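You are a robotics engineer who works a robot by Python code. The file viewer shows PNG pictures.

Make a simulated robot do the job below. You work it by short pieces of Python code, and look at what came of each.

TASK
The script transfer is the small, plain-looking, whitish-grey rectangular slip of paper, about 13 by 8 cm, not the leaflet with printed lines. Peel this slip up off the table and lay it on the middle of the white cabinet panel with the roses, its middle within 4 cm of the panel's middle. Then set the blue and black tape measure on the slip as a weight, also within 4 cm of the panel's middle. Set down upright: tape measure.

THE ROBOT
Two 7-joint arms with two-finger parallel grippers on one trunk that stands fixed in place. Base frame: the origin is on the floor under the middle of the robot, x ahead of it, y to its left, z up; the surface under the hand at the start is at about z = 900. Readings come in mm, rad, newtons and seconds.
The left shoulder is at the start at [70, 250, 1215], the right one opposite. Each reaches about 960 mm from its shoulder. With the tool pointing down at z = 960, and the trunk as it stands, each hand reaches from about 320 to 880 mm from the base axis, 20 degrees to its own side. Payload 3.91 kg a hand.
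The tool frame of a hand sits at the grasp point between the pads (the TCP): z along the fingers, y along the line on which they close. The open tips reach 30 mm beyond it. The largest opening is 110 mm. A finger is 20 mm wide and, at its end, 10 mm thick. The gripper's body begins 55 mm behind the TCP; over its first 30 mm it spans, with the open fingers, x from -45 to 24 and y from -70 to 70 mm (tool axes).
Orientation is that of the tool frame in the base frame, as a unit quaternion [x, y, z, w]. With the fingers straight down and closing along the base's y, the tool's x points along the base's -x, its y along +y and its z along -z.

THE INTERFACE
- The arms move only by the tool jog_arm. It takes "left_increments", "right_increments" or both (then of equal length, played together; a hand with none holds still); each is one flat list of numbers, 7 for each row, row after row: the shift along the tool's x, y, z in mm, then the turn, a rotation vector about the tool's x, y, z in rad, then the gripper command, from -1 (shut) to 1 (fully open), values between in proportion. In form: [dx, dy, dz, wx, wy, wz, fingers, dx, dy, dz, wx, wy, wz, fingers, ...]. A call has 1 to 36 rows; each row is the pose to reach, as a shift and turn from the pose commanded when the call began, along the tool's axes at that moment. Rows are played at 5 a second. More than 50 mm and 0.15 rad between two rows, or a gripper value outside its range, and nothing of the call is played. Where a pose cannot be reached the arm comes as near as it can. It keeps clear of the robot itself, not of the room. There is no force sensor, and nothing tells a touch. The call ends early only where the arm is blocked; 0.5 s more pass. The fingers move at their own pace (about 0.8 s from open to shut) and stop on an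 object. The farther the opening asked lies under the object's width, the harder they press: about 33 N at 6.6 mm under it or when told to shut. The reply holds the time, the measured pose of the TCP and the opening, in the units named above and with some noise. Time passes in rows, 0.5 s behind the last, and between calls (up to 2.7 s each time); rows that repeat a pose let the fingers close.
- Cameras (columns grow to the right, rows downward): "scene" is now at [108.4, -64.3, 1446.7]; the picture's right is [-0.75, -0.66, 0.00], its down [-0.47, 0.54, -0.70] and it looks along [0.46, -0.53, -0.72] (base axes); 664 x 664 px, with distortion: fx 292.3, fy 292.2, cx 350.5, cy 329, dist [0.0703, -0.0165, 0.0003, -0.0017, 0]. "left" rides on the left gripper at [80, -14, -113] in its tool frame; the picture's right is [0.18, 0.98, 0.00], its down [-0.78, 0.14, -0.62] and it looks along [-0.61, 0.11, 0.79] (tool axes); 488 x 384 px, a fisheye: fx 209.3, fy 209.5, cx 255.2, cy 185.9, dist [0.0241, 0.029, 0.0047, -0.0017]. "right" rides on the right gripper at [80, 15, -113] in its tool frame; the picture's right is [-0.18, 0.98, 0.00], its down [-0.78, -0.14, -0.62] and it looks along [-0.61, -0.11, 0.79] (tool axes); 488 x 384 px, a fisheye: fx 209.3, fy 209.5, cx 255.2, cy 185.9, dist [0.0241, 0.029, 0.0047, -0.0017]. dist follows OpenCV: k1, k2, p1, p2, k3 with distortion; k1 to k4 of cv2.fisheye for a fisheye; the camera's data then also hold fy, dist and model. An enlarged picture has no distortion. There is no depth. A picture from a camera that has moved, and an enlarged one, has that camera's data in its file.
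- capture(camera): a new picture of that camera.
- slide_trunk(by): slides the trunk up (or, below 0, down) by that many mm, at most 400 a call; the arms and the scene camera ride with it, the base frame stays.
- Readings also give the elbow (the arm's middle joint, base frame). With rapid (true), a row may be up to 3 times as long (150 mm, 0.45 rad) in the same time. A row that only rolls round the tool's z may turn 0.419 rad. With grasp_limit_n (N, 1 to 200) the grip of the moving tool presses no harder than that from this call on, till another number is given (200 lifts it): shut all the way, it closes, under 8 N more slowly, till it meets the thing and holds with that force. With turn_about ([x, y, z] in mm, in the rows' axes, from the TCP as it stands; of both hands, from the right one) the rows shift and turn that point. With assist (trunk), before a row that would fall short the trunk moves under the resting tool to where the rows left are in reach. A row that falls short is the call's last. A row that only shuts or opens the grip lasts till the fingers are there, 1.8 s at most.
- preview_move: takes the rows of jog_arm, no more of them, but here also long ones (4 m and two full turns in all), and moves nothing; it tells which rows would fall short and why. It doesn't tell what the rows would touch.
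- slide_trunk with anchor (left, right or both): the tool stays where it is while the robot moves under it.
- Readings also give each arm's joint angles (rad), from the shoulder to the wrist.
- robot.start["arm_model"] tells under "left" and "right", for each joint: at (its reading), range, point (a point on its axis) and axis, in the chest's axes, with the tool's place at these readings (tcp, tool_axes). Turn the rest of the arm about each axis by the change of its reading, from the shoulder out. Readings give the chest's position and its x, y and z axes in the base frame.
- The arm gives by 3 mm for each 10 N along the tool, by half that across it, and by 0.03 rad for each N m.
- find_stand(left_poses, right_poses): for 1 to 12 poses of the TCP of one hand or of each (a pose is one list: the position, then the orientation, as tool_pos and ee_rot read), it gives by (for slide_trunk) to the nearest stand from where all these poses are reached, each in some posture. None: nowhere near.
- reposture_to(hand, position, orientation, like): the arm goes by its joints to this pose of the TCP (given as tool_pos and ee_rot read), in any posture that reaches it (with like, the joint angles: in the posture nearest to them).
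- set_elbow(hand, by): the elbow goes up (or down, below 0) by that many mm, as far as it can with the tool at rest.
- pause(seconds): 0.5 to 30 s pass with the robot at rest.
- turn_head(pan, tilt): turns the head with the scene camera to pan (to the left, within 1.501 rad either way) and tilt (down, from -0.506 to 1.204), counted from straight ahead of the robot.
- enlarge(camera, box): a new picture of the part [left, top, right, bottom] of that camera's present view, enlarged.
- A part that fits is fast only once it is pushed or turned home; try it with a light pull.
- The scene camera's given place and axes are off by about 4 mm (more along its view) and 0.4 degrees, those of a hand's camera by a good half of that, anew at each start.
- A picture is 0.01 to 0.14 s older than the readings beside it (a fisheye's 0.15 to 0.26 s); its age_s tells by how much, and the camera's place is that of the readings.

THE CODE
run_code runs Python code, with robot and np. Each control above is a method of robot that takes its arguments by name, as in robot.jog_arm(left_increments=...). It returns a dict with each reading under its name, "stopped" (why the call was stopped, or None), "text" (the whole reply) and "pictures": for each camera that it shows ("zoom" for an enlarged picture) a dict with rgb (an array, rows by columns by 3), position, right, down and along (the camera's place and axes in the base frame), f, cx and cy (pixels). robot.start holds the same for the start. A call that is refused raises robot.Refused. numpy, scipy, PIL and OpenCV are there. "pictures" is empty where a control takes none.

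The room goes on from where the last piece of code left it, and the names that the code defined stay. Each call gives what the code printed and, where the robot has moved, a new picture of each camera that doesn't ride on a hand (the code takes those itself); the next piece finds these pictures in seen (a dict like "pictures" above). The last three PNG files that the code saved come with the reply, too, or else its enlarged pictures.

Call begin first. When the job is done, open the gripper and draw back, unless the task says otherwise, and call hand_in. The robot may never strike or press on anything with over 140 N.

Request:
begin()

```text
The code runs in /workdir/runs/start0.
time: 0.0
left_tool_pos: [576.3, -41.9, 1204.2]
left_ee_rot: [0.0, 1.0, 0.0, -0.001]
left_grip_width: 109.9
left_joint angles: [1.787, 0.178, -1.391, 1.435, -1.386, 1.812, -1.843]
left_elbow: [455.6, 300.3, 1304.4]
right_tool_pos: [382.3, -558.2, 1138.8]
right_ee_rot: [0.0, 1.0, 0.001, 0.0]
right_grip_width: 110.1
right_joint angles: [0.476, 1.991, -0.454, 2.0, 1.932, -1.47, 0.22]
right_elbow: [13.6, -618.3, 1358.2]
trunk travel left (down, up): [-650.0, 290.0]
chest position: [3.8, -1.8, 1214.9]
chest axes: [[1.0, -0.0002, -0.0031], [0.0002, 1.0, 0.002], [0.0031, -0.002, 1.0]]
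head pan, tilt: [-0.85, 0.794]
at 0 s; pictures: scene
```

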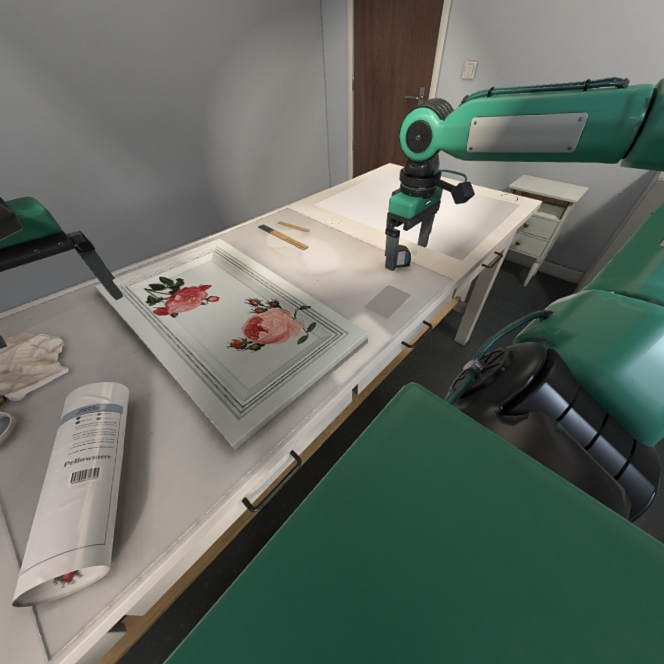

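```python
print(robot.start.keys())
import json
print(robot.start['arm_model'])
from PIL import Image
def save(p,name):
    Image.fromarray(np.asarray(p['rgb']).astype(np.uint8)).save(name)
p=robot.start['pictures']['scene']
print({k:v for k,v in p.items() if k!='rgb'})
z=robot.enlarge(camera='scene',box=[340,220,460,340])
save(z['pictures']['zoom'],'z1.png')
print({k:v for k,v in z['pictures']['zoom'].items() if k!='rgb'})
r=robot.capture(camera='right'); save(r['pictures']['right'],'r.png')
print({k:v for k,v in r['pictures']['right'].items() if k!='rgb'})
l=robot.capture(camera='left'); save(l['pictures']['left'],'l.png')
print(l['text'])
```

```text
dict_keys(['stopped', 'text', 'time', 'left_tool_pos', 'left_ee_rot', 'left_grip_width', 'left_joint angles', 'left_elbow', 'right_tool_pos', 'right_ee_rot', 'right_grip_width', 'right_joint angles', 'right_elbow', 'trunk travel left (down, up)', 'chest position', 'chest axes', 'head pan, tilt', 'pictures', 'arm_model'])
{'left': {'at': [1.78774, 0.17802, -1.3905, 1.43414, -1.38509, 1.8113, -1.84377], 'range': [[-1.15192, 2.96706], [-0.40143, 2.56563], [-2.56563, 2.56563], [0.03491, 2.51327], [-2.86234, 2.86234], [-2.00713, 2.00713], [-3.00197, 3.00197]], 'point': [[66.2, 176.8, 0.2], [66.2, 252.4, 0.0], [181.5, 273.7, 25.8], [453.1, 304.0, 90.1], [502.6, 199.5, 122.5], [568.1, -35.7, 183.4], [568.4, -35.8, 128.4]], 'axis': [[0.0, -1.0, 0.002], [-0.2183, 0.0019, 0.9759], [-0.9605, -0.1775, -0.2145], [0.2457, -0.1784, -0.9528], [-0.2605, 0.9346, -0.2421], [0.963, 0.2695, 0.0042], [-0.0051, 0.0029, 1.0]], 'slides': [False, False, False, False, False, False, False], 'tcp': [569.1, -36.2, -6.6], 'tool_axes': [[-1.0, 0.0002, -0.0051], [0.0002, 1.0, -0.0029], [0.0051, -0.0029, -1.0]]}, 'right': {'at': [0.47665, 1.99142, -0.45448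, 1.99945, 1.93278, -1.46904, 0.21991], 'range': [[-1.15192, 2.96706], [-0.40143, 2.56563], [-2.56563, 2.56563], [0.03491, 2.51327], [-2.86234, 2.86234], [-2.00713, 2.00713], [-3.00197, 3.00197]], 'point': [[66.2, -172.0, 0.9], [66.2, -247.6, 1.0], [43.6, -357.1, 44.7], [10.5, -616.1, 147.8], [130.3, -608.5, 143.4], [374.7, -554.2, 119.0], [375.0, -554.3, 64.0]], 'axis': [[0.0, -1.0, 0.002], [-0.8871, -0.0009, -0.4615], [-0.1884, -0.9121, 0.364], [0.0109, 0.3687, 0.9295], [0.9715, 0.2162, -0.0972], [0.2176, -0.976, 0.0035], [0.005, -0.0025, -1.0]], 'slides': [False, False, False, False, False, False, False], 'tcp': [375.7, -554.6, -71.0], 'tool_axes': [[-1.0, 0.0005, -0.005], [0.0005, 1.0, -0.0025], [0.005, -0.0025, -1.0]]}}
{'position': array([ 108.4,  -64.3, 1446.7]), 'right': array([-0.7517, -0.6595,  0.001 ]), 'down': array([-0.4722,  0.5372, -0.6989]), 'along': array([ 0.4603, -0.5258, -0.7153]), 'f': 292.3, 'cx': 350.5, 'cy': 329.0, 'fy': 292.2, 'dist': array([ 0.0703, -0.0165,  0.0003, -0.0017,  0.    ]), 'model': 'radial', 'age_s': 0.044}
{'position': array([ 108.4,  -64.3, 1446.7]), 'right': array([-0.7517, -0.6595,  0.001 ]), 'down': array([-0.4722,  0.5372, -0.6989]), 'along': array([ 0.4603, -0.5258, -0.7153]), 'f': 1628.8, 'cx': 58.6, 'cy': 602.2, 'age_s': 0.044}
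{'position': array([ 301.9, -545.5, 1251.7]), 'right': array([ 1.791e-01,  9.839e-01, -3.000e-04]), 'down': array([ 0.7767, -0.1412,  0.6138]), 'along': array([ 0.6039, -0.1102, -0.7895]), 'f': 209.3, 'cx': 255.2, 'cy': 185.9, 'fy': 209.5, 'dist': array([ 0.0241,  0.029 ,  0.0047, -0.0017]), 'model': 'fisheye', 'age_s': 0.173}
taken
at 0 s; pictures: z1.png, r.png, l.png
```

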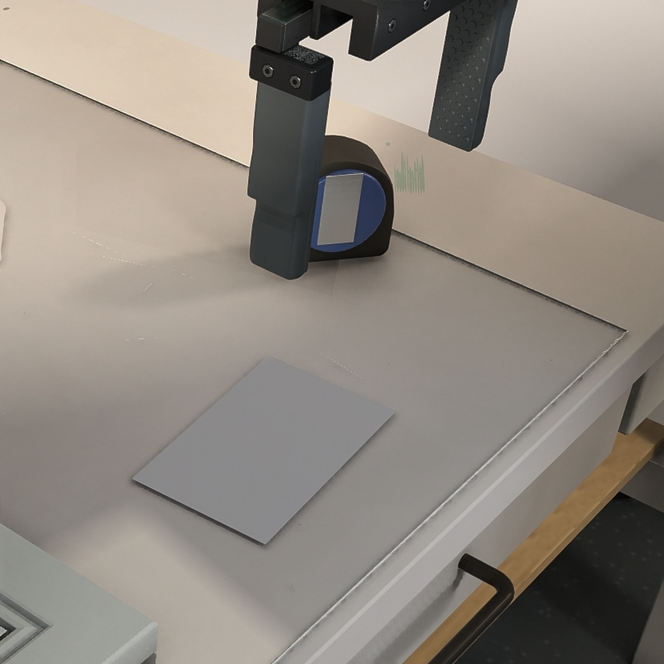

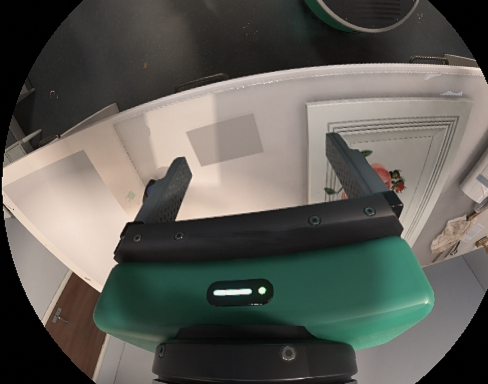

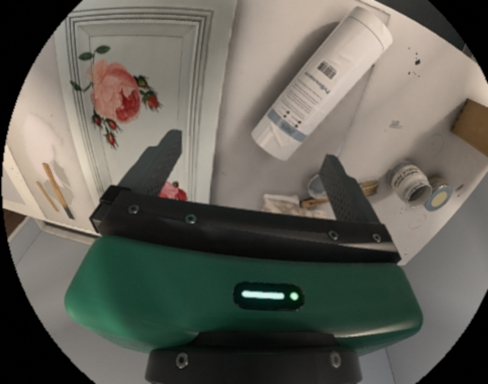

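```python
import cv2
from scipy.spatial.transform import Rotation as R
np.set_printoptions(precision=2,suppress=True)
def ray(p,u,v):
    fx=p['f']; fy=p.get('fy',fx)
    K=np.array([[fx,0,p['cx']],[0,fy,p['cy']],[0,0,1.]])
    pt=np.array([[[u,v]]],float)
    m=p.get('model')
    if m=='fisheye':
        x,y=cv2.fisheye.undistortPoints(pt,K,np.array(p['dist'],float)[:4])[0,0]
    elif m=='radial':
        x,y=cv2.undistortPointsIter(pt,K,np.array(p['dist'],float),None,None,(3,100,1e-9))[0,0]
    else:
        x,y=(u-p['cx'])/fx,(v-p['cy'])/fy
    d=x*np.array(p['right'])+y*np.array(p['down'])+np.array(p['along'])
    return np.array(p['position'],float),d/np.linalg.norm(d)
def onz(p,u,v,z):
    o,d=ray(p,u,v); return o+d*(z-o[2])/d[2]
def proj(p,X):
    X=np.array(X,float)-p['position']
    c=np.array([X@p['right'],X@p['down'],X@p['along']])
    fx=p['f']; fy=p.get('fy',fx)
    K=np.array([[fx,0,p['cx']],[0,fy,p['cy']],[0,0,1.]])
    m=p.get('model')
    if m=='fisheye':
        return cv2.fisheye.projectPoints(c.reshape(1,1,3),np.zeros(3),np.zeros(3),K,np.array(p['dist'],float)[:4])[0][0,0]
    if m=='radial':
        return cv2.projectPoints(c.reshape(1,1,3),np.zeros(3),np.zeros(3),K,np.array(p['dist'],float))[0][0,0]
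    return np.array([fx*c[0]/c[2]+p['cx'],fy*c[1]/c[2]+p['cy']])
def tri(obs):
    A=np.zeros((3,3));b=np.zeros(3);rs=[]
    for p,u,v in obs:
        o,d=ray(p,u,v);M=np.eye(3)-np.outer(d,d);A+=M;b+=M@o;rs.append((o,M))
    X=np.linalg.solve(A,b)
    return X,[float(np.linalg.norm(M@(X-o))) for o,M in rs]
S0=p; Z1=z['pictures']['zoom']; R0=r['pictures']['right']; L0=l['pictures']['left']
zc=[(268,356),(396,412),(266,544),(132,481)]
for c in zc: print(onz(Z1,*c,900))
z=robot.enlarge(camera='right',box=[170,90,280,190]); Z2=z['pictures']['zoom']; save(Z2,'z2.png')
z=robot.enlarge(camera='scene',box=[80,190,380,490]); Z3=z['pictures']['zoom']; save(Z3,'z3.png')
print(Z2['rgb'].shape)
```

```text
[ 498.59 -684.78  900.  ]
[ 418.85 -690.11  900.  ]
[ 410.55 -562.5   900.  ]
[ 488.85 -555.15  900.  ]
(488, 488, 3)
at 0 s; pictures: z2.png, z3.png
```

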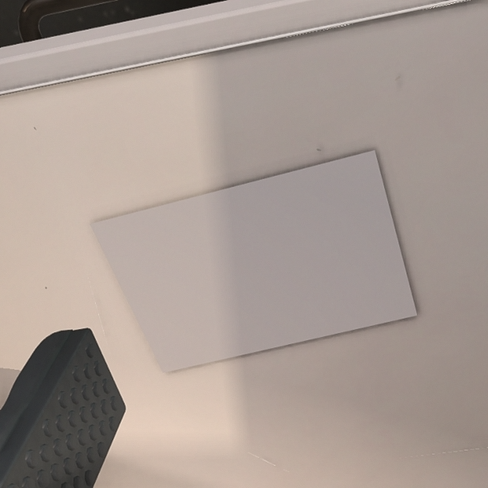

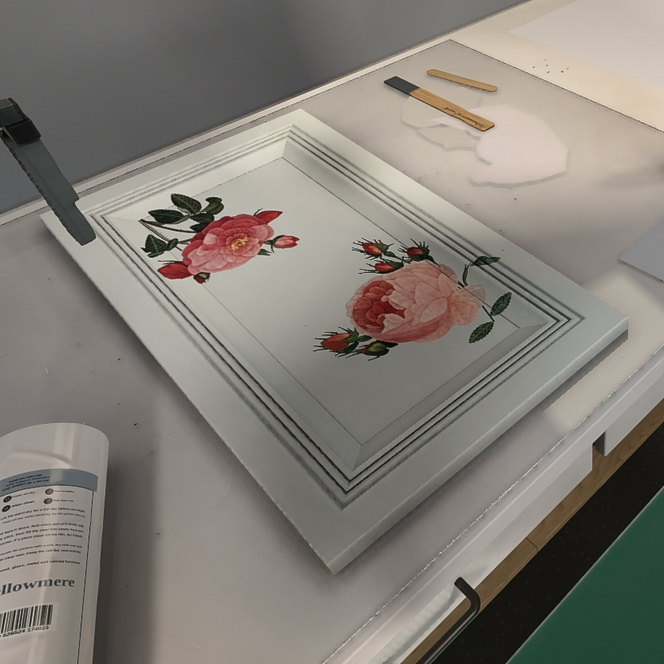

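```python
zc=[(268,356),(396,412),(266,544),(132,481)]
rc=[(168,373),(91,222),(375,150),(418,316)]
for a,b in zip(zc,rc): print(tri([(Z1,*a),(Z2,*b)]))
for c in [(41,214),(301,109),(628,318),(331,561)]: print(onz(Z3,*c,920))
z=robot.enlarge(camera='right',box=[290,70,488,268]); Z4=z['pictures']['zoom']; save(Z4,'z4.png')
z=robot.enlarge(camera='left',box=[40,0,260,220]); Z5=z['pictures']['zoom']; save(Z5,'z5.png')
z=robot.enlarge(camera='scene',box=[350,270,430,350]); Z6=z['pictures']['zoom']; save(Z6,'z6.png')
```

```text
(array([ 506.33, -694.28,  892.14]), [1.784194568271925, 1.7841945682719877])
(array([ 425.91, -703.26,  888.48]), [0.5004355787205662, 0.5004355787207321])
(array([ 415.72, -569.66,  892.14]), [0.7701761608345179, 0.7701761608345326])
(array([ 497.47, -563.91,  890.79]), [1.8427210370529836, 1.8427210370530207])
[1095.2  -110.33  920.  ]
[1082.67 -482.51  920.  ]
[ 405.08 -468.89  920.  ]
[415.4  -97.05 920.  ]
at 0 s; pictures: z4.png, z5.png, z6.png
```

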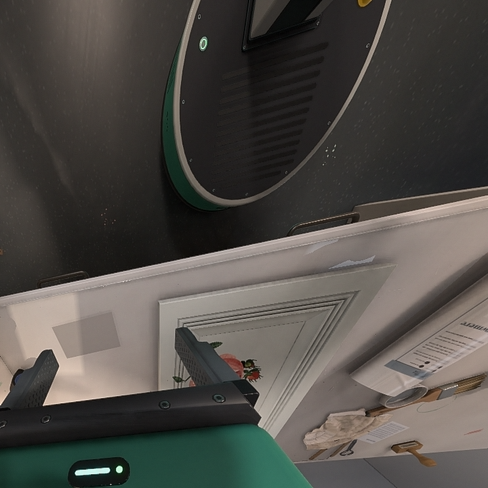

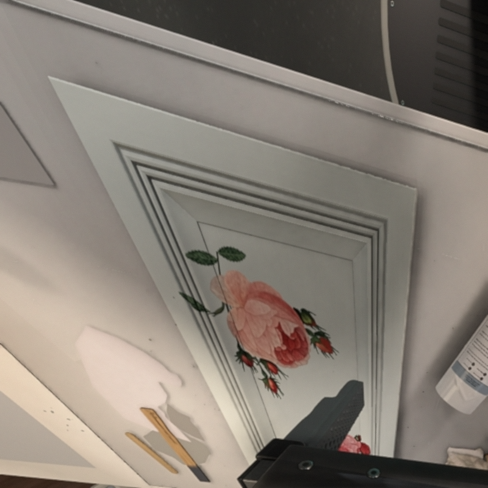

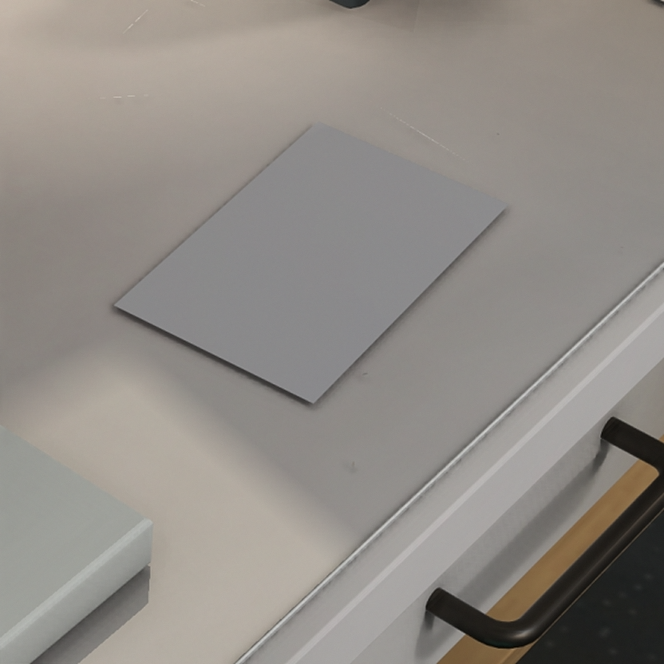

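```python
state={'last':robot.start}
cmd={}
for h in ('left','right'):
    cmd[h]=[np.array(robot.start[h+'_tool_pos'],float),R.from_quat(robot.start[h+'_ee_rot'])]
grip={'left':1.0,'right':1.0}
DOWN=R.from_quat([0,1,0,0])
def show(r,hs=('right',)):
    for h in hs:
        print(h,'t',r.get('time'),'pos',np.array(r[h+'_tool_pos']),'q',np.round(r[h+'_ee_rot'],4).tolist(),'w',r[h+'_grip_width'],'stopped',r['stopped'],'| cmd',cmd[h][0])
def rows_to(h,wps,step=30,rstep=0.1):
    p0,R0_=cmd[h]; rows=[]; pc,Rc,gc=p0,R0_,grip[h]
    for wp in wps:
        P,Q,g=wp[:3]; n=wp[3] if len(wp)>3 else None
        P=pc if P is None else np.array(P,float); Q=Rc if Q is None else Q; g=gc if g is None else g
        rv=(Rc.inv()*Q).as_rotvec()
        m=max(1,int(np.ceil(np.linalg.norm(P-pc)/step)),int(np.ceil(np.linalg.norm(rv)/rstep)),n or 1)
        for i in range(1,m+1):
            t=i/m; pp=pc+(P-pc)*t; RR=Rc*R.from_rotvec(rv*t)
            rows.append((pp,RR,gc+(g-gc)*t))
        pc,Rc,gc=P,Q,g
    return rows
def flat(h,rows):
    p0,R0_=cmd[h]; out=[]
    for pp,RR,g in rows:
        out+=list(R0_.inv().apply(pp-p0))+list((R0_.inv()*RR).as_rotvec())+[float(np.clip(g,-1,1))]
    return [float(x) for x in out]
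def go(h,wps,step=30,rstep=0.1,quiet=False,**kw):
    rows=rows_to(h,wps,step,rstep); r=None
    while rows:
        ch,rows=rows[:36],rows[36:]
        r=robot.jog_arm(**{h+'_increments':flat(h,ch)},**kw)
        cmd[h]=[ch[-1][0],ch[-1][1]]; grip[h]=ch[-1][2]; state['last']=r
        if r['stopped']:
            print('STOPPED',r['text']); 
            cmd[h]=[np.array(r[h+'_tool_pos'],float),R.from_quat(r[h+'_ee_rot'])]
            break
    if not quiet: show(r,(h,))
    return r
def prev(h,wps):
    rows=rows_to(h,wps,150,0.4)
    print(robot.preview_move(**{h+'_increments':flat(h,rows)})['text'])
def cap(c,name=None):
    p=robot.capture(camera=c)['pictures'][c]
    if name: save(p,name)
    return p
def zoom(c,box,name=None):
    p=robot.enlarge(camera=c,box=[int(b) for b in box])['pictures']['zoom']
    if name: save(p,name)
    return p
def g_of(w): return w/55.-1
r=robot.turn_head(pan=-0.2,tilt=0.75); print(r['text'])
S1=cap('scene','s1.png')
r=robot.turn_head(pan=-0.85,tilt=0.794)
```

```text
time: 1.4
left_tool_pos: [576.3, -41.6, 1204.3]
left_ee_rot: [0.0, 1.0, 0.0, -0.001]
left_grip_width: 109.9
left_joint angles: [1.787, 0.178, -1.391, 1.433, -1.384, 1.812, -1.845]
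left_elbow: [455.6, 300.3, 1304.4]
right_tool_pos: [382.4, -557.7, 1138.5]
right_ee_rot: [0.0, 1.0, 0.001, 0.0]
right_grip_width: 110.1
right_joint angles: [0.476, 1.99, -0.454, 2.0, 1.934, -1.47, 0.22]
right_elbow: [13.6, -618.3, 1358.2]
trunk travel left (down, up): [-650.0, 290.0]
chest position: [3.8, -1.8, 1214.9]
chest axes: [[1.0, 0.0, -0.0031], [0.0, 1.0, 0.0019], [0.0031, -0.0019, 1.0]]
head pan, tilt: [-0.204, 0.749]
at 3 s; pictures: scene, s1.png
```

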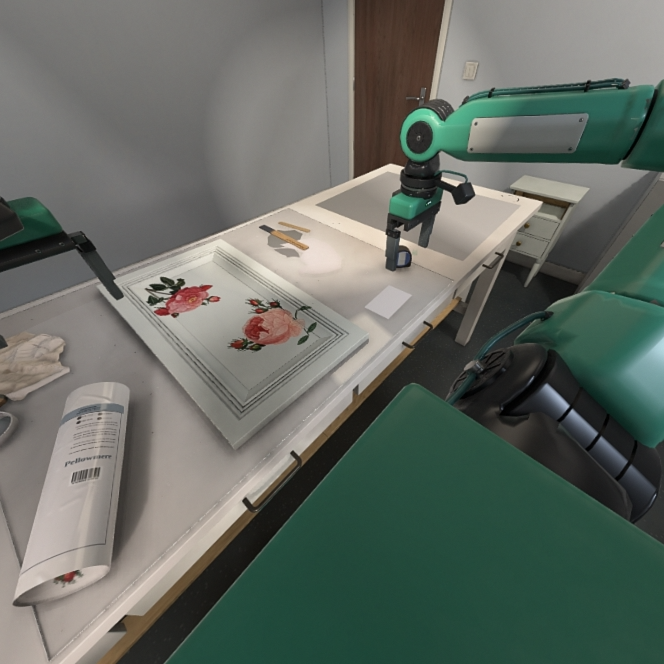

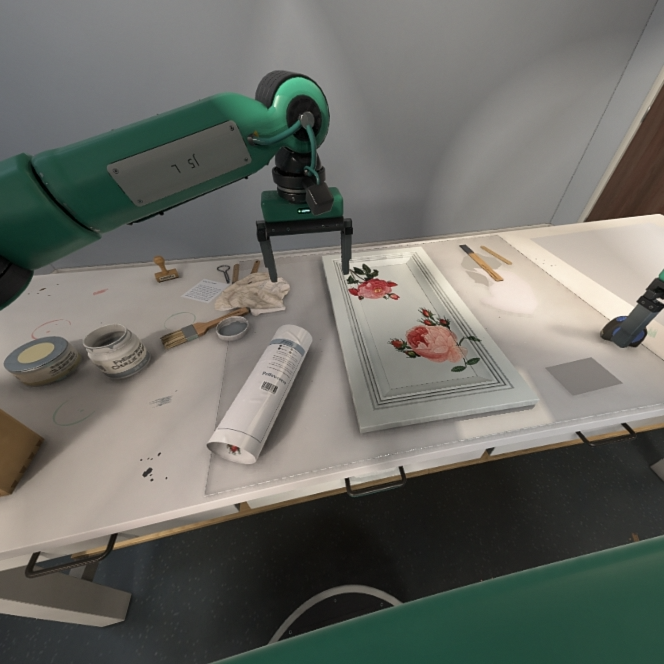

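```python
print(onz(Z1,310,262,897),onz(Z1,384,254,897))
r=go('right',[([490,-625,1010],DOWN,1)])
R1=cap('right','r.png')
c=proj(R1,[455,-625,897]); print(c)
Z7=zoom('right',[c[0]-85,c[1]-85,c[0]+85,c[1]+85],'z7.png')
```

```text
[ 536.15 -778.79  897.  ] [ 507.85 -814.86  897.  ]
right t 4.9 pos [ 489.5 -626.  1011.3] q [0.0, 1.0, 0.0, 0.0] w 110.1 stopped None | cmd [ 490. -625. 1010.]
[251.79  89.88]
at 5 s; pictures: scene, r.png, z7.png
```

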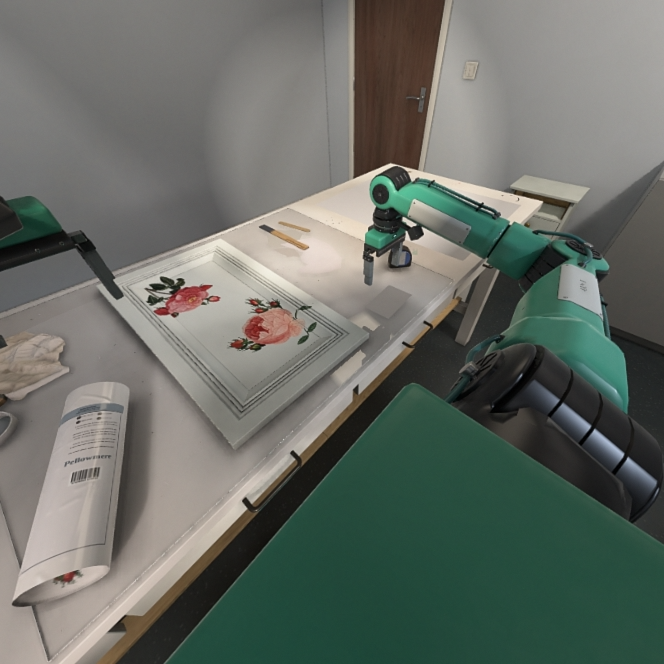

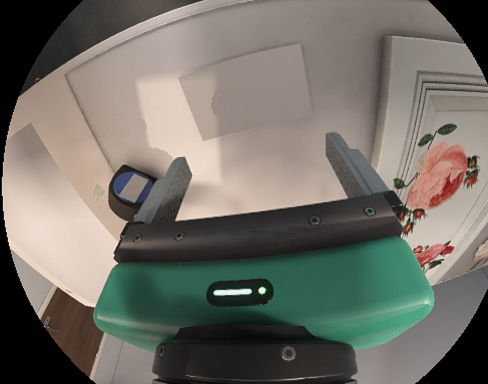

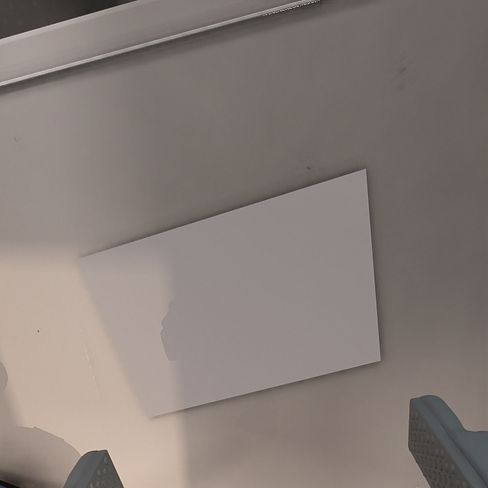

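```python
c7=[(151,417),(79,257),(366,168),(381,361)]
for a,b,c in zip(zc,rc,c7): print(tri([(Z2,*b),(Z7,*c)]), tri([(Z1,*a),(Z7,*c)]))
for b,c in [((319,149),(309,168)),((46,288),(38,331)),((399,78),(402,71))]: print('spot',tri([(Z2,*b),(Z7,*c)]))
for zz in (895,900):
    P=np.array([onz(Z7,*c,zz) for c in c7]); print(P, np.linalg.norm(P-np.roll(P,1,0),axis=1))
Z8=zoom('scene',[360,280,420,330],'z8.png')
```

```text
(array([ 500.46, -688.76,  905.83]), [0.13167764582354052, 0.13167764582364358]) (array([ 505.38, -693.96,  891.88]), [0.9055372907619608, 0.9055372907619433])
(array([ 421.98, -697.08,  901.5 ]), [0.3870229731937116, 0.38702297319389917]) (array([ 423.12, -700.01,  891.72]), [0.5847388052696265, 0.5847388052694448])
(array([ 413.55, -568.91,  901.3 ]), [0.053020374563619216, 0.05302037456373627]) (array([ 413.66, -567.6 ,  894.4 ]), [0.016321040175765612, 0.01632104017584671])
(array([ 493.67, -563.18,  901.34]), [0.09137188499179372, 0.09137188499172536]) (array([ 495.46, -561.78,  892.78]), [1.3592061679853087, 1.359206167985366])
spot (array([ 409.31, -591.72,  900.62]), [0.1470597794742453, 0.14705977947430612])
spot (array([ 448.06, -729.97,  902.29]), [0.07740740136930273, 0.07740740136925774])
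spot (array([ 387.88, -554.59,  899.25]), [0.2740433109809721, 0.27404331098101625])
[[ 504.98 -692.66  895.  ]
 [ 422.44 -699.13  895.  ]
 [ 413.66 -567.71  895.  ]
 [ 496.01 -561.82  895.  ]] [131.14  82.79 131.71  82.57]
[[ 502.87 -690.91  900.  ]
 [ 422.14 -697.24  900.  ]
 [ 413.54 -568.69  900.  ]
 [ 494.1  -562.94  900.  ]] [128.28  80.98 128.84  80.76]
at 5 s; pictures: z8.png
```

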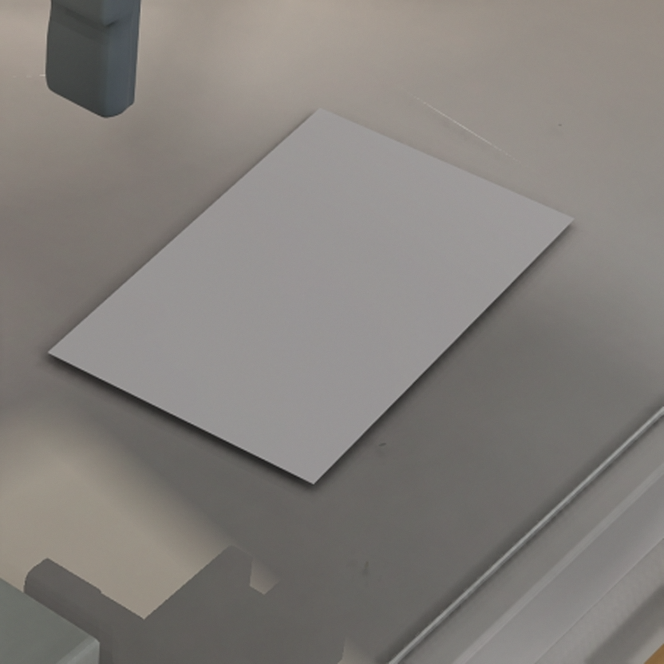

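```python
def yaw(deg): return R.from_euler('z',deg,degrees=True)*DOWN
E=np.array([453.8,-565.8,0]); U=np.array([-0.064,0.998,0]); Q=yaw(3.7)
C=E-33*U
r=go('right',[([C[0],C[1],965],Q,g_of(46)),([C[0],C[1],942],Q,None,3)])
R2=cap('right','r.png')
Z9=zoom('right',[160,80,340,260],'z9.png')
Z10=zoom('scene',[345,260,425,340],'z10.png')
```

```text
right t 7.3 pos [ 456.1 -598.2  943.7] q [-0.03, 1.0, 0.0, -0.002] w 46.4 stopped None | cmd [ 455.91 -598.73  942.  ]
at 7 s; pictures: scene, r.png, z9.png, z10.png
```

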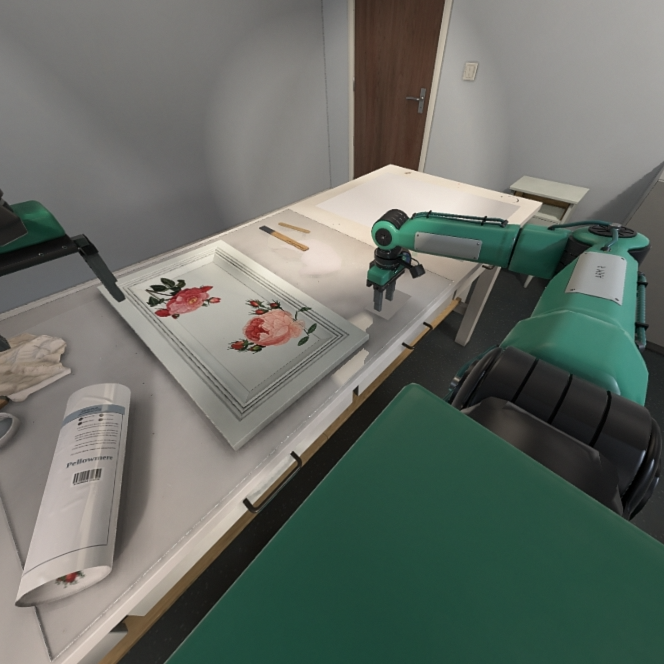

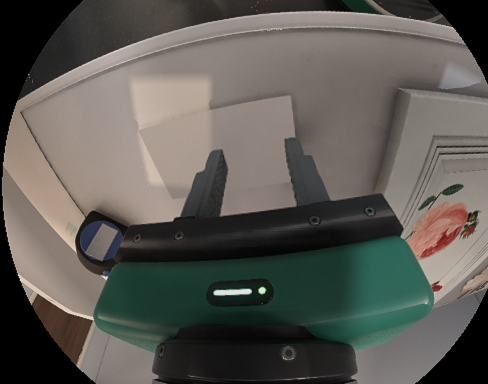

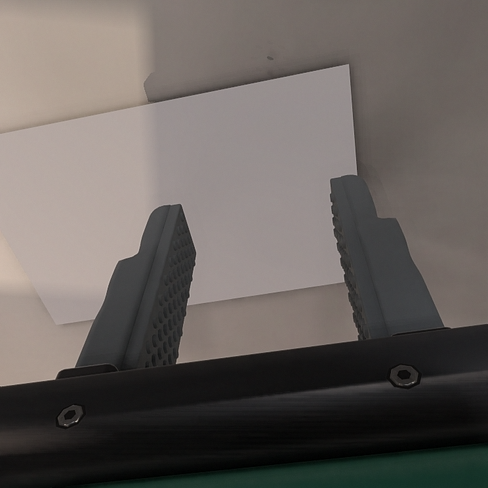

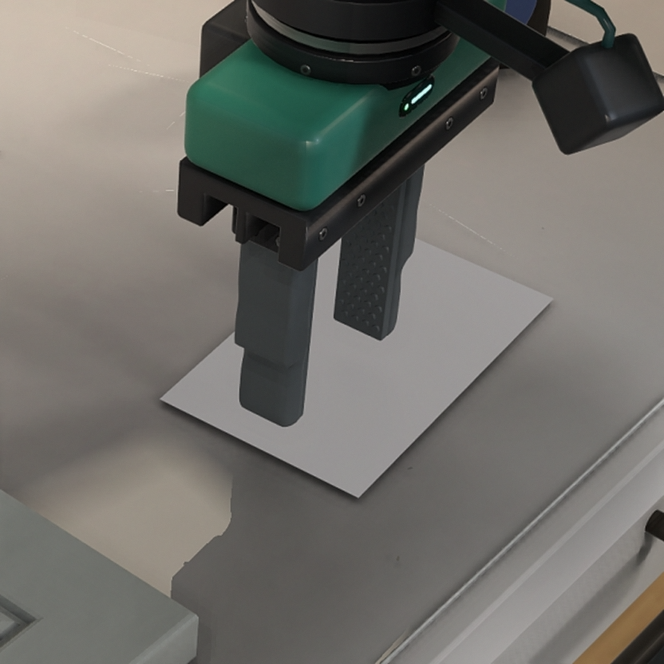

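```python
def touch(h,zs,thr=1.2,base=None):
    lags=[]
    for zz in zs:
        P=cmd[h][0].copy(); P[2]=zz
        r=go(h,[(P,None,None)],quiet=True)
        lag=r[h+'_tool_pos'][2]-zz; lags.append(lag)
        print(zz,r[h+'_tool_pos'],round(lag,2),r[h+'_ee_rot'],r['stopped'])
        b=base if base is not None else np.median(lags[:3])
        if r['stopped'] or (len(lags)>=3 and lag-b>thr): break
    return r
r=touch('right',[939,937,936,935,934,933,932,931,930,929,928,927,926])
Z9=zoom('right',[160,80,340,260],'z9.png')
Z10=zoom('scene',[345,260,425,340],'z10.png')
```

```text
939 [454.5, -598.3, 940.4] 1.4 [-0.03, 1.0, 0.0, -0.003] None
937 [454.7, -600.4, 938.2] 1.2 [-0.03, 1.0, 0.0, -0.003] None
936 [455.7, -598.8, 937.6] 1.6 [-0.03, 1.0, 0.0, -0.003] None
935 [456.8, -598.5, 935.9] 0.9 [-0.03, 1.0, 0.0, -0.002] None
934 [454.8, -599.4, 936.0] 2.0 [-0.03, 1.0, 0.0, -0.003] None
933 [454.8, -599.2, 935.5] 2.5 [-0.03, 1.0, 0.0, -0.003] None
932 [454.6, -599.2, 934.0] 2.0 [-0.03, 1.0, 0.0, -0.003] None
931 [453.8, -600.2, 932.5] 1.5 [-0.03, 1.0, 0.0, -0.003] None
930 [455.3, -600.4, 931.4] 1.4 [-0.03, 1.0, 0.0, -0.003] None
929 [455.9, -599.0, 931.7] 2.7 [-0.03, 1.0, 0.0, -0.002] None
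at 12 s; pictures: scene, z9.png, z10.png
```

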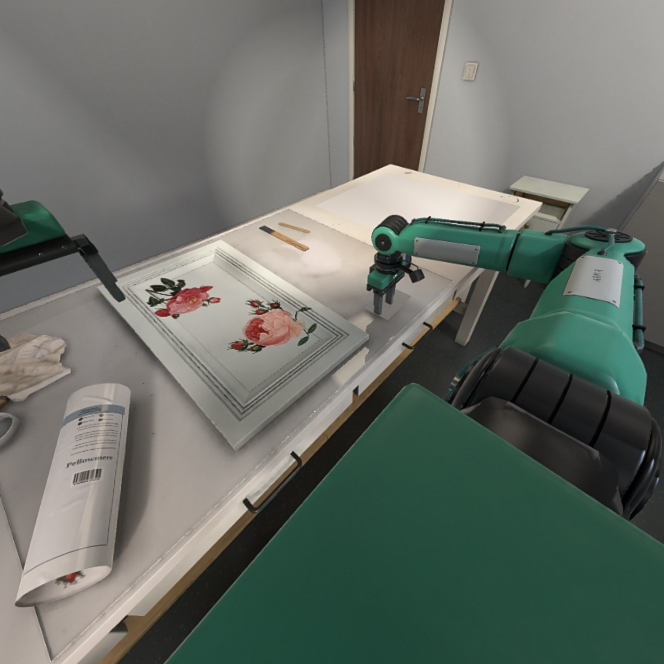

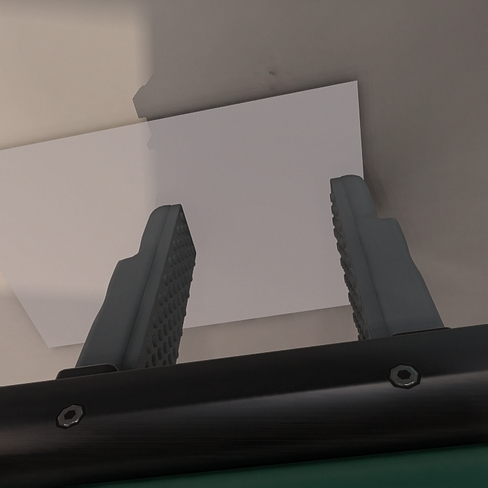

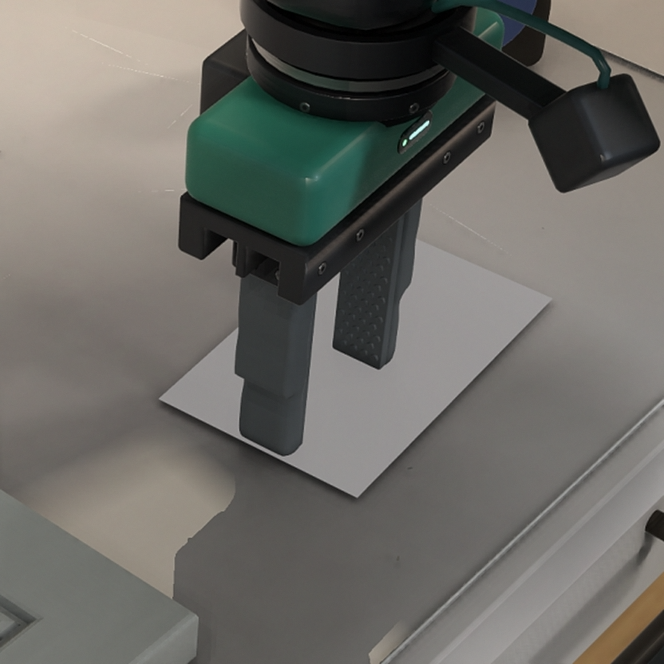

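```python
def avg(h,n=5):
    return np.mean([robot.pause(seconds=0.5)[h+'_tool_pos'] for _ in range(n)],axis=0)
def corner(p,guess,win=6):
    g=cv2.cvtColor(np.asarray(p['rgb']).astype(np.uint8),cv2.COLOR_RGB2GRAY)
    return cv2.cornerSubPix(g,np.array([[guess]],np.float32),(win,win),(-1,-1),(3,50,0.01))[0,0]
for zz in (929,928,927):
    P=cmd['right'][0].copy(); P[2]=zz
    go('right',[(P,None,None)],quiet=True)
    a=avg('right'); Z9=zoom('right',[160,80,340,260],'z9.png')
    print(zz,a,corner(Z9,(358,82)))
```

```text
929 [ 455.72 -599.    931.6 ] [353.71  77.4 ]
928 [ 455.8 -598.9  931.5] [353.73  77.44]
927 [ 455.8 -598.9  931.5] [353.74  77.45]
at 20 s; pictures: scene, z9.png
```

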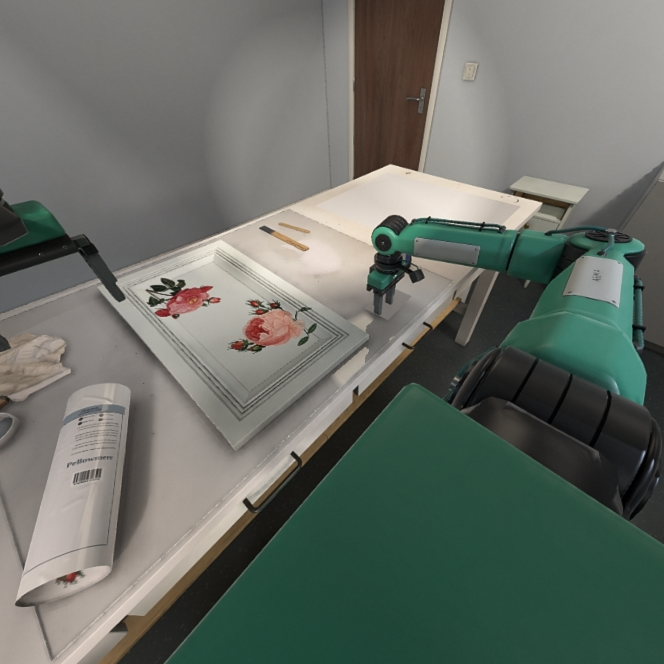

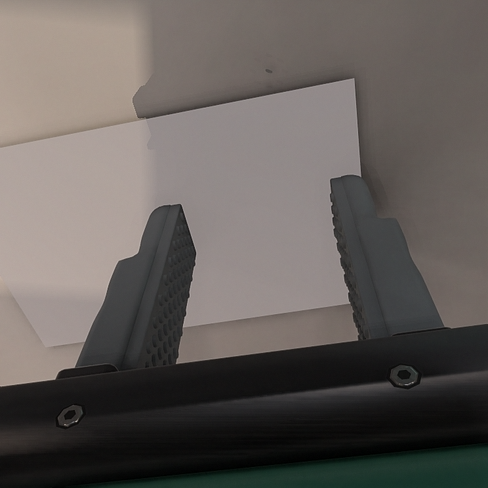

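```python
P=cmd['right'][0].copy(); P[2]=928
r=go('right',[(P,None,None),(None,None,g_of(32),4)])
Z9=zoom('right',[160,80,340,260],'z9.png')
Z10=zoom('scene',[345,260,425,340],'z10.png')
```

```text
right t 21.7 pos [ 455.7 -599.   931.6] q [-0.03, 1.0, 0.0, -0.002] w 31.1 stopped None | cmd [ 455.91 -598.73  928.  ]
at 22 s; pictures: scene, z9.png, z10.png
```

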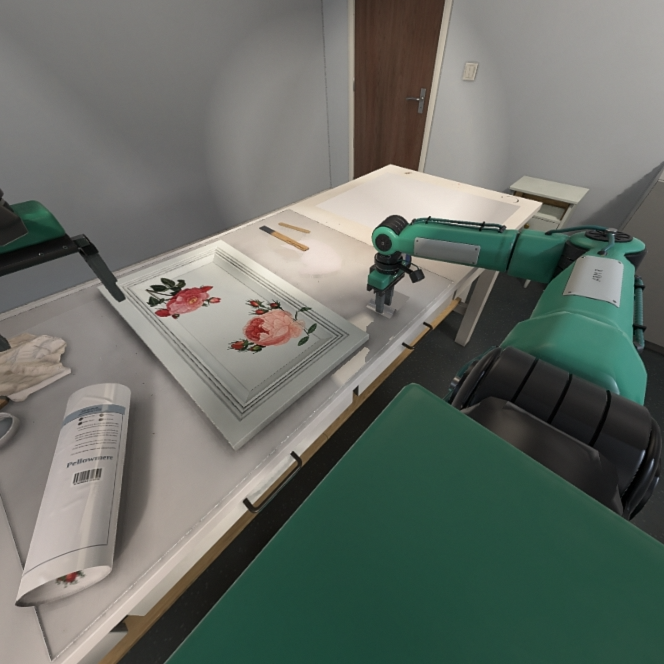

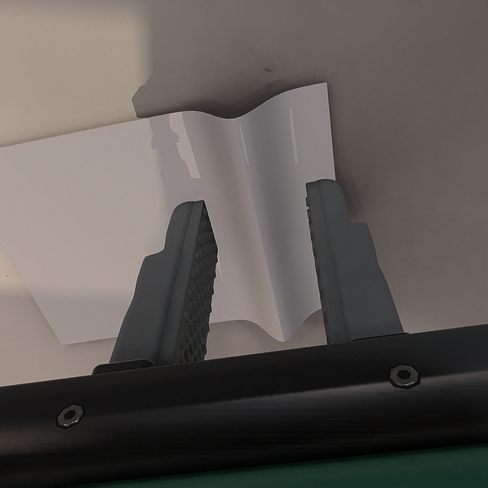

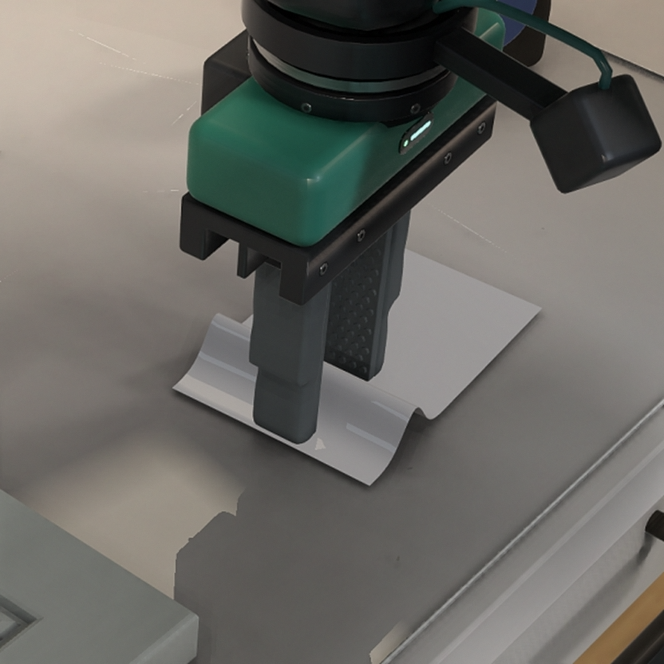

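```python
r=go('right',[(None,None,g_of(12),5)])
Z9=zoom('right',[160,80,340,260],'z9.png')
Z10=zoom('scene',[345,260,425,340],'z10.png')
```

```text
right t 23.9 pos [ 456.1 -598.7  931.6] q [-0.031, 1.0, 0.0, -0.002] w 11.0 stopped None | cmd [ 455.91 -598.73  928.  ]
at 24 s; pictures: scene, z9.png, z10.png
```

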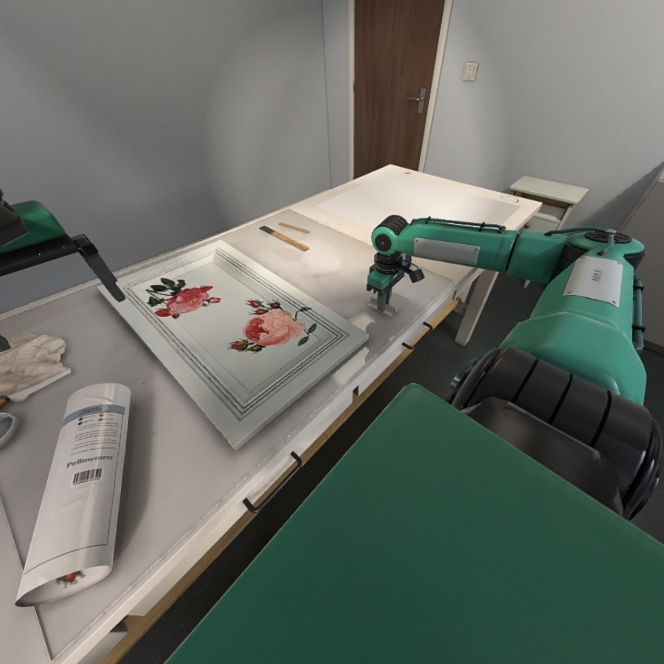

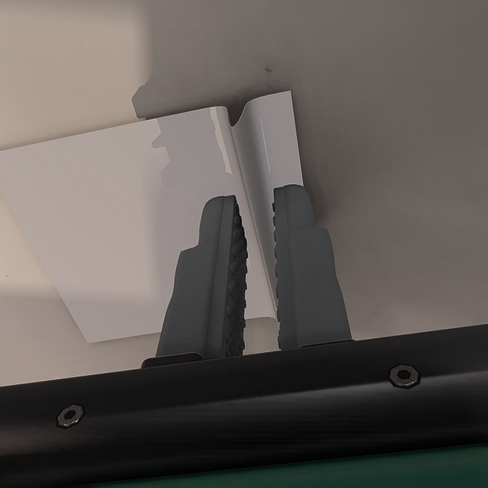

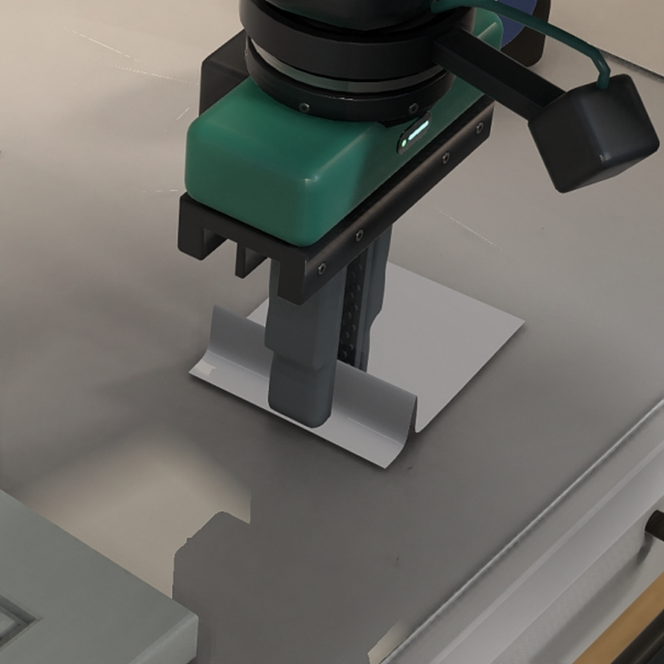

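```python
r=go('right',[(None,None,g_of(4.5),2),(None,None,None,2)],grasp_limit_n=12)
print([robot.pause(seconds=0.5)['right_grip_width'] for _ in range(3)])
Z9=zoom('right',[200,90,300,190],'z9.png')
Z10=zoom('scene',[355,275,410,330],'z10.png')
```

```text
right t 25.9 pos [ 455.4 -598.7  931.5] q [-0.033, 0.999, -0.001, 0.0] w 3.7 stopped None | cmd [ 455.91 -598.73  928.  ]
[3.7, 3.7, 3.7]
at 27 s; pictures: scene, z9.png, z10.png
```

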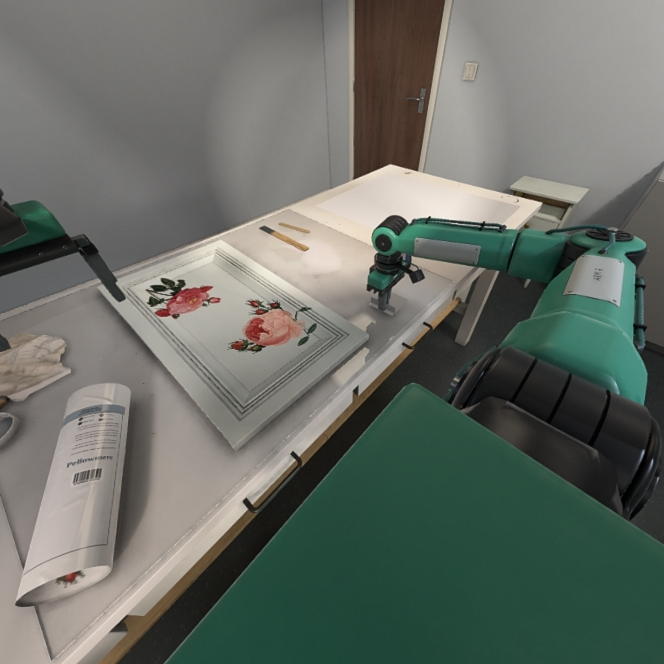

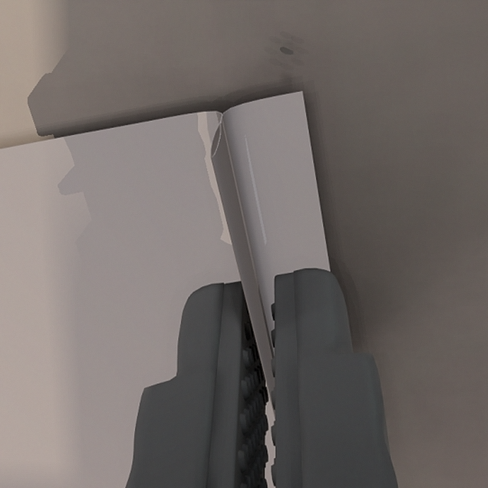

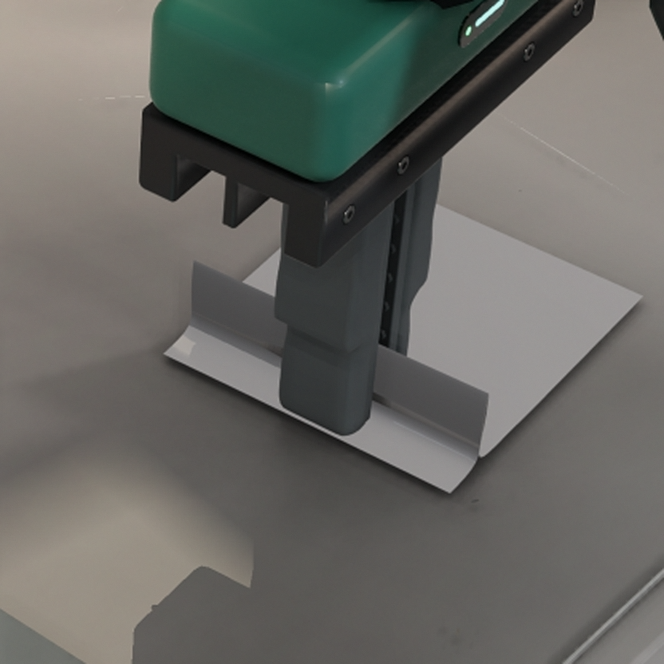

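```python
P=cmd['right'][0].copy(); P[2]=950
r=go('right',[(P,None,None,8)])
Z9=zoom('right',[160,80,340,260],'z9.png')
Z10=zoom('scene',[345,260,425,340],'z10.png')
```

```text
right t 29.4 pos [ 455.4 -597.6  950.2] q [-0.033, 0.999, -0.001, -0.001] w 3.7 stopped None | cmd [ 455.91 -598.73  950.  ]
at 29 s; pictures: scene, z9.png, z10.png
```

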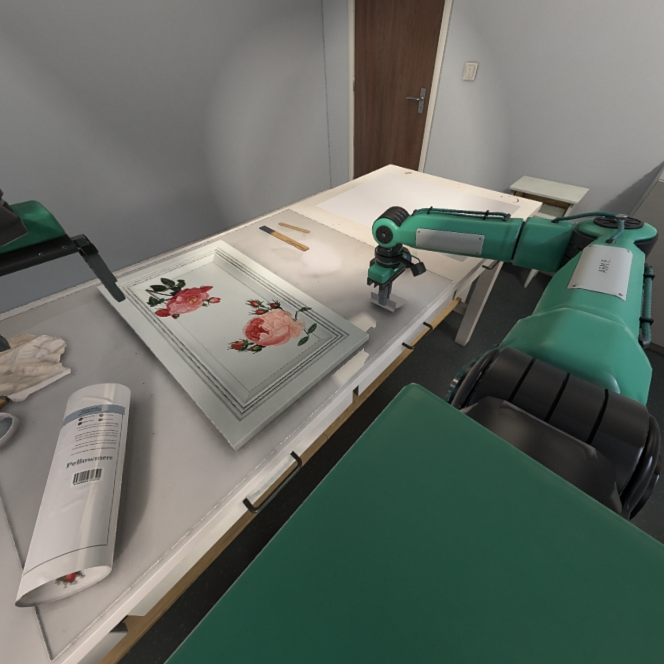

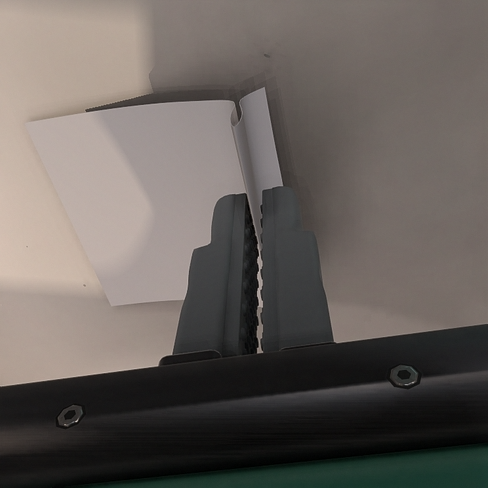

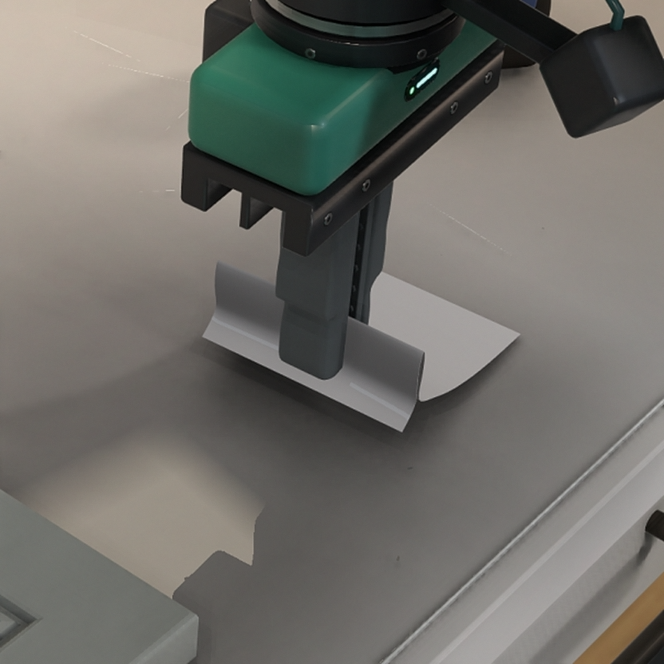

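```python
P=cmd['right'][0].copy(); P[2]=1050
r=go('right',[(P,None,None)],step=8)
R3=cap('right','r.png')
Z9=zoom('right',[160,60,340,240],'z9.png')
Z10=zoom('scene',[340,220,440,320],'z10.png')
```

```text
right t 32.5 pos [ 452.9 -597.6 1052.3] q [-0.033, 0.999, -0.001, -0.001] w 3.7 stopped None | cmd [ 455.91 -598.73 1050.  ]
at 33 s; pictures: scene, r.png, z9.png, z10.png
```

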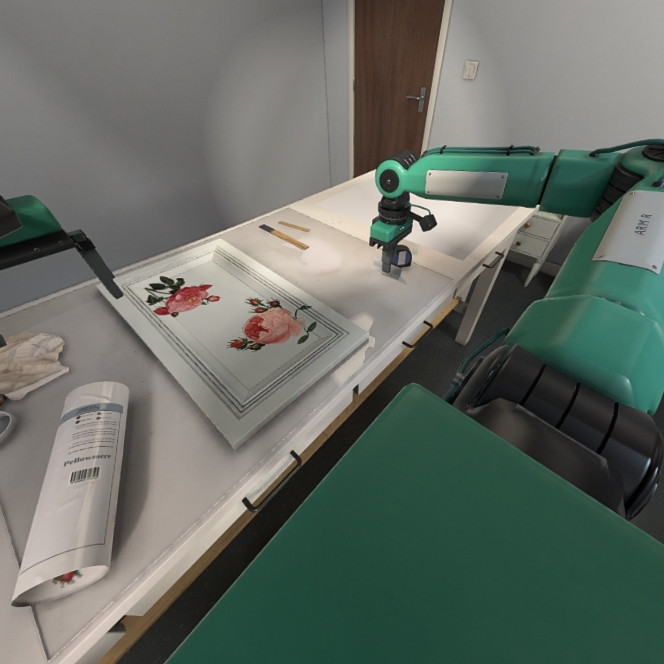

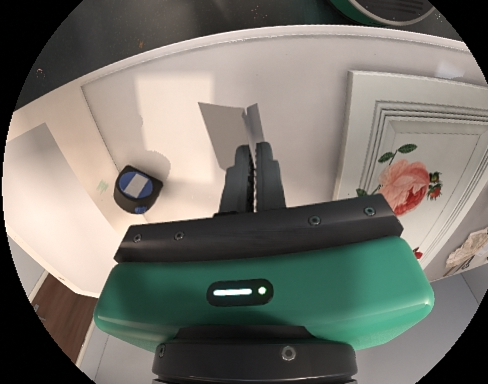

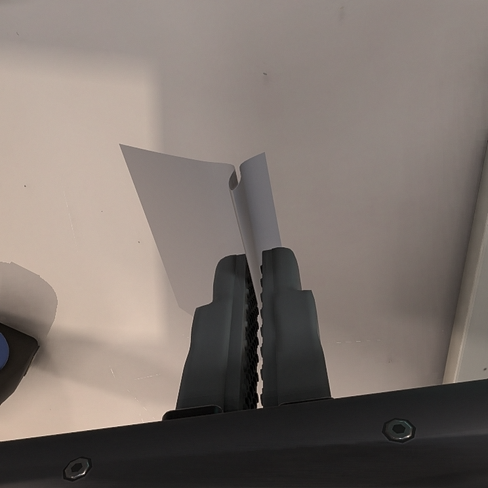

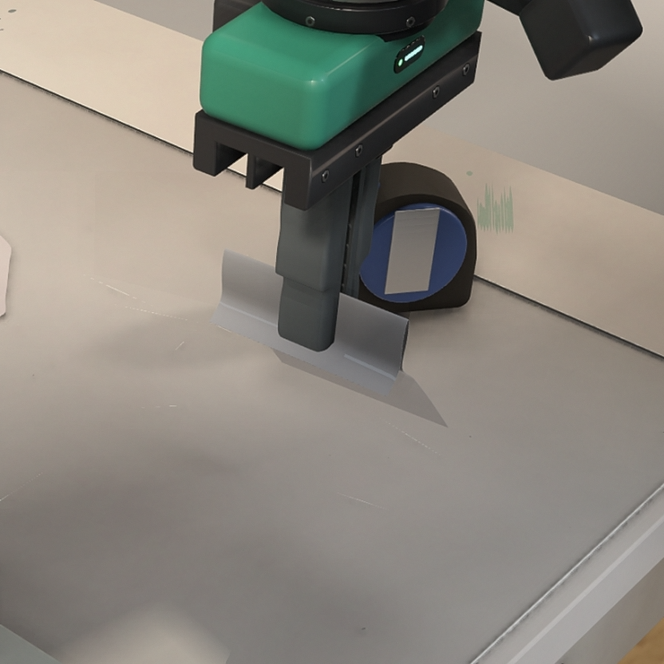

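```python
prev('left',[([700,-130,1200],R.from_euler('y',-35,degrees=True)*DOWN,1)])
r=go('left',[([700,-130,1200],R.from_euler('y',-35,degrees=True)*DOWN,1)])
L1=cap('left','l.png')
Z11=zoom('scene',[80,190,380,490],'z11.png')
```

```text
every row is in reach
left t 35.3 pos [ 697.4 -131.8 1202.7] q [0.002, 0.953, -0.001, 0.302] w 109.9 stopped None | cmd [ 700. -130. 1200.]
at 35 s; pictures: scene, l.png, z11.png
```

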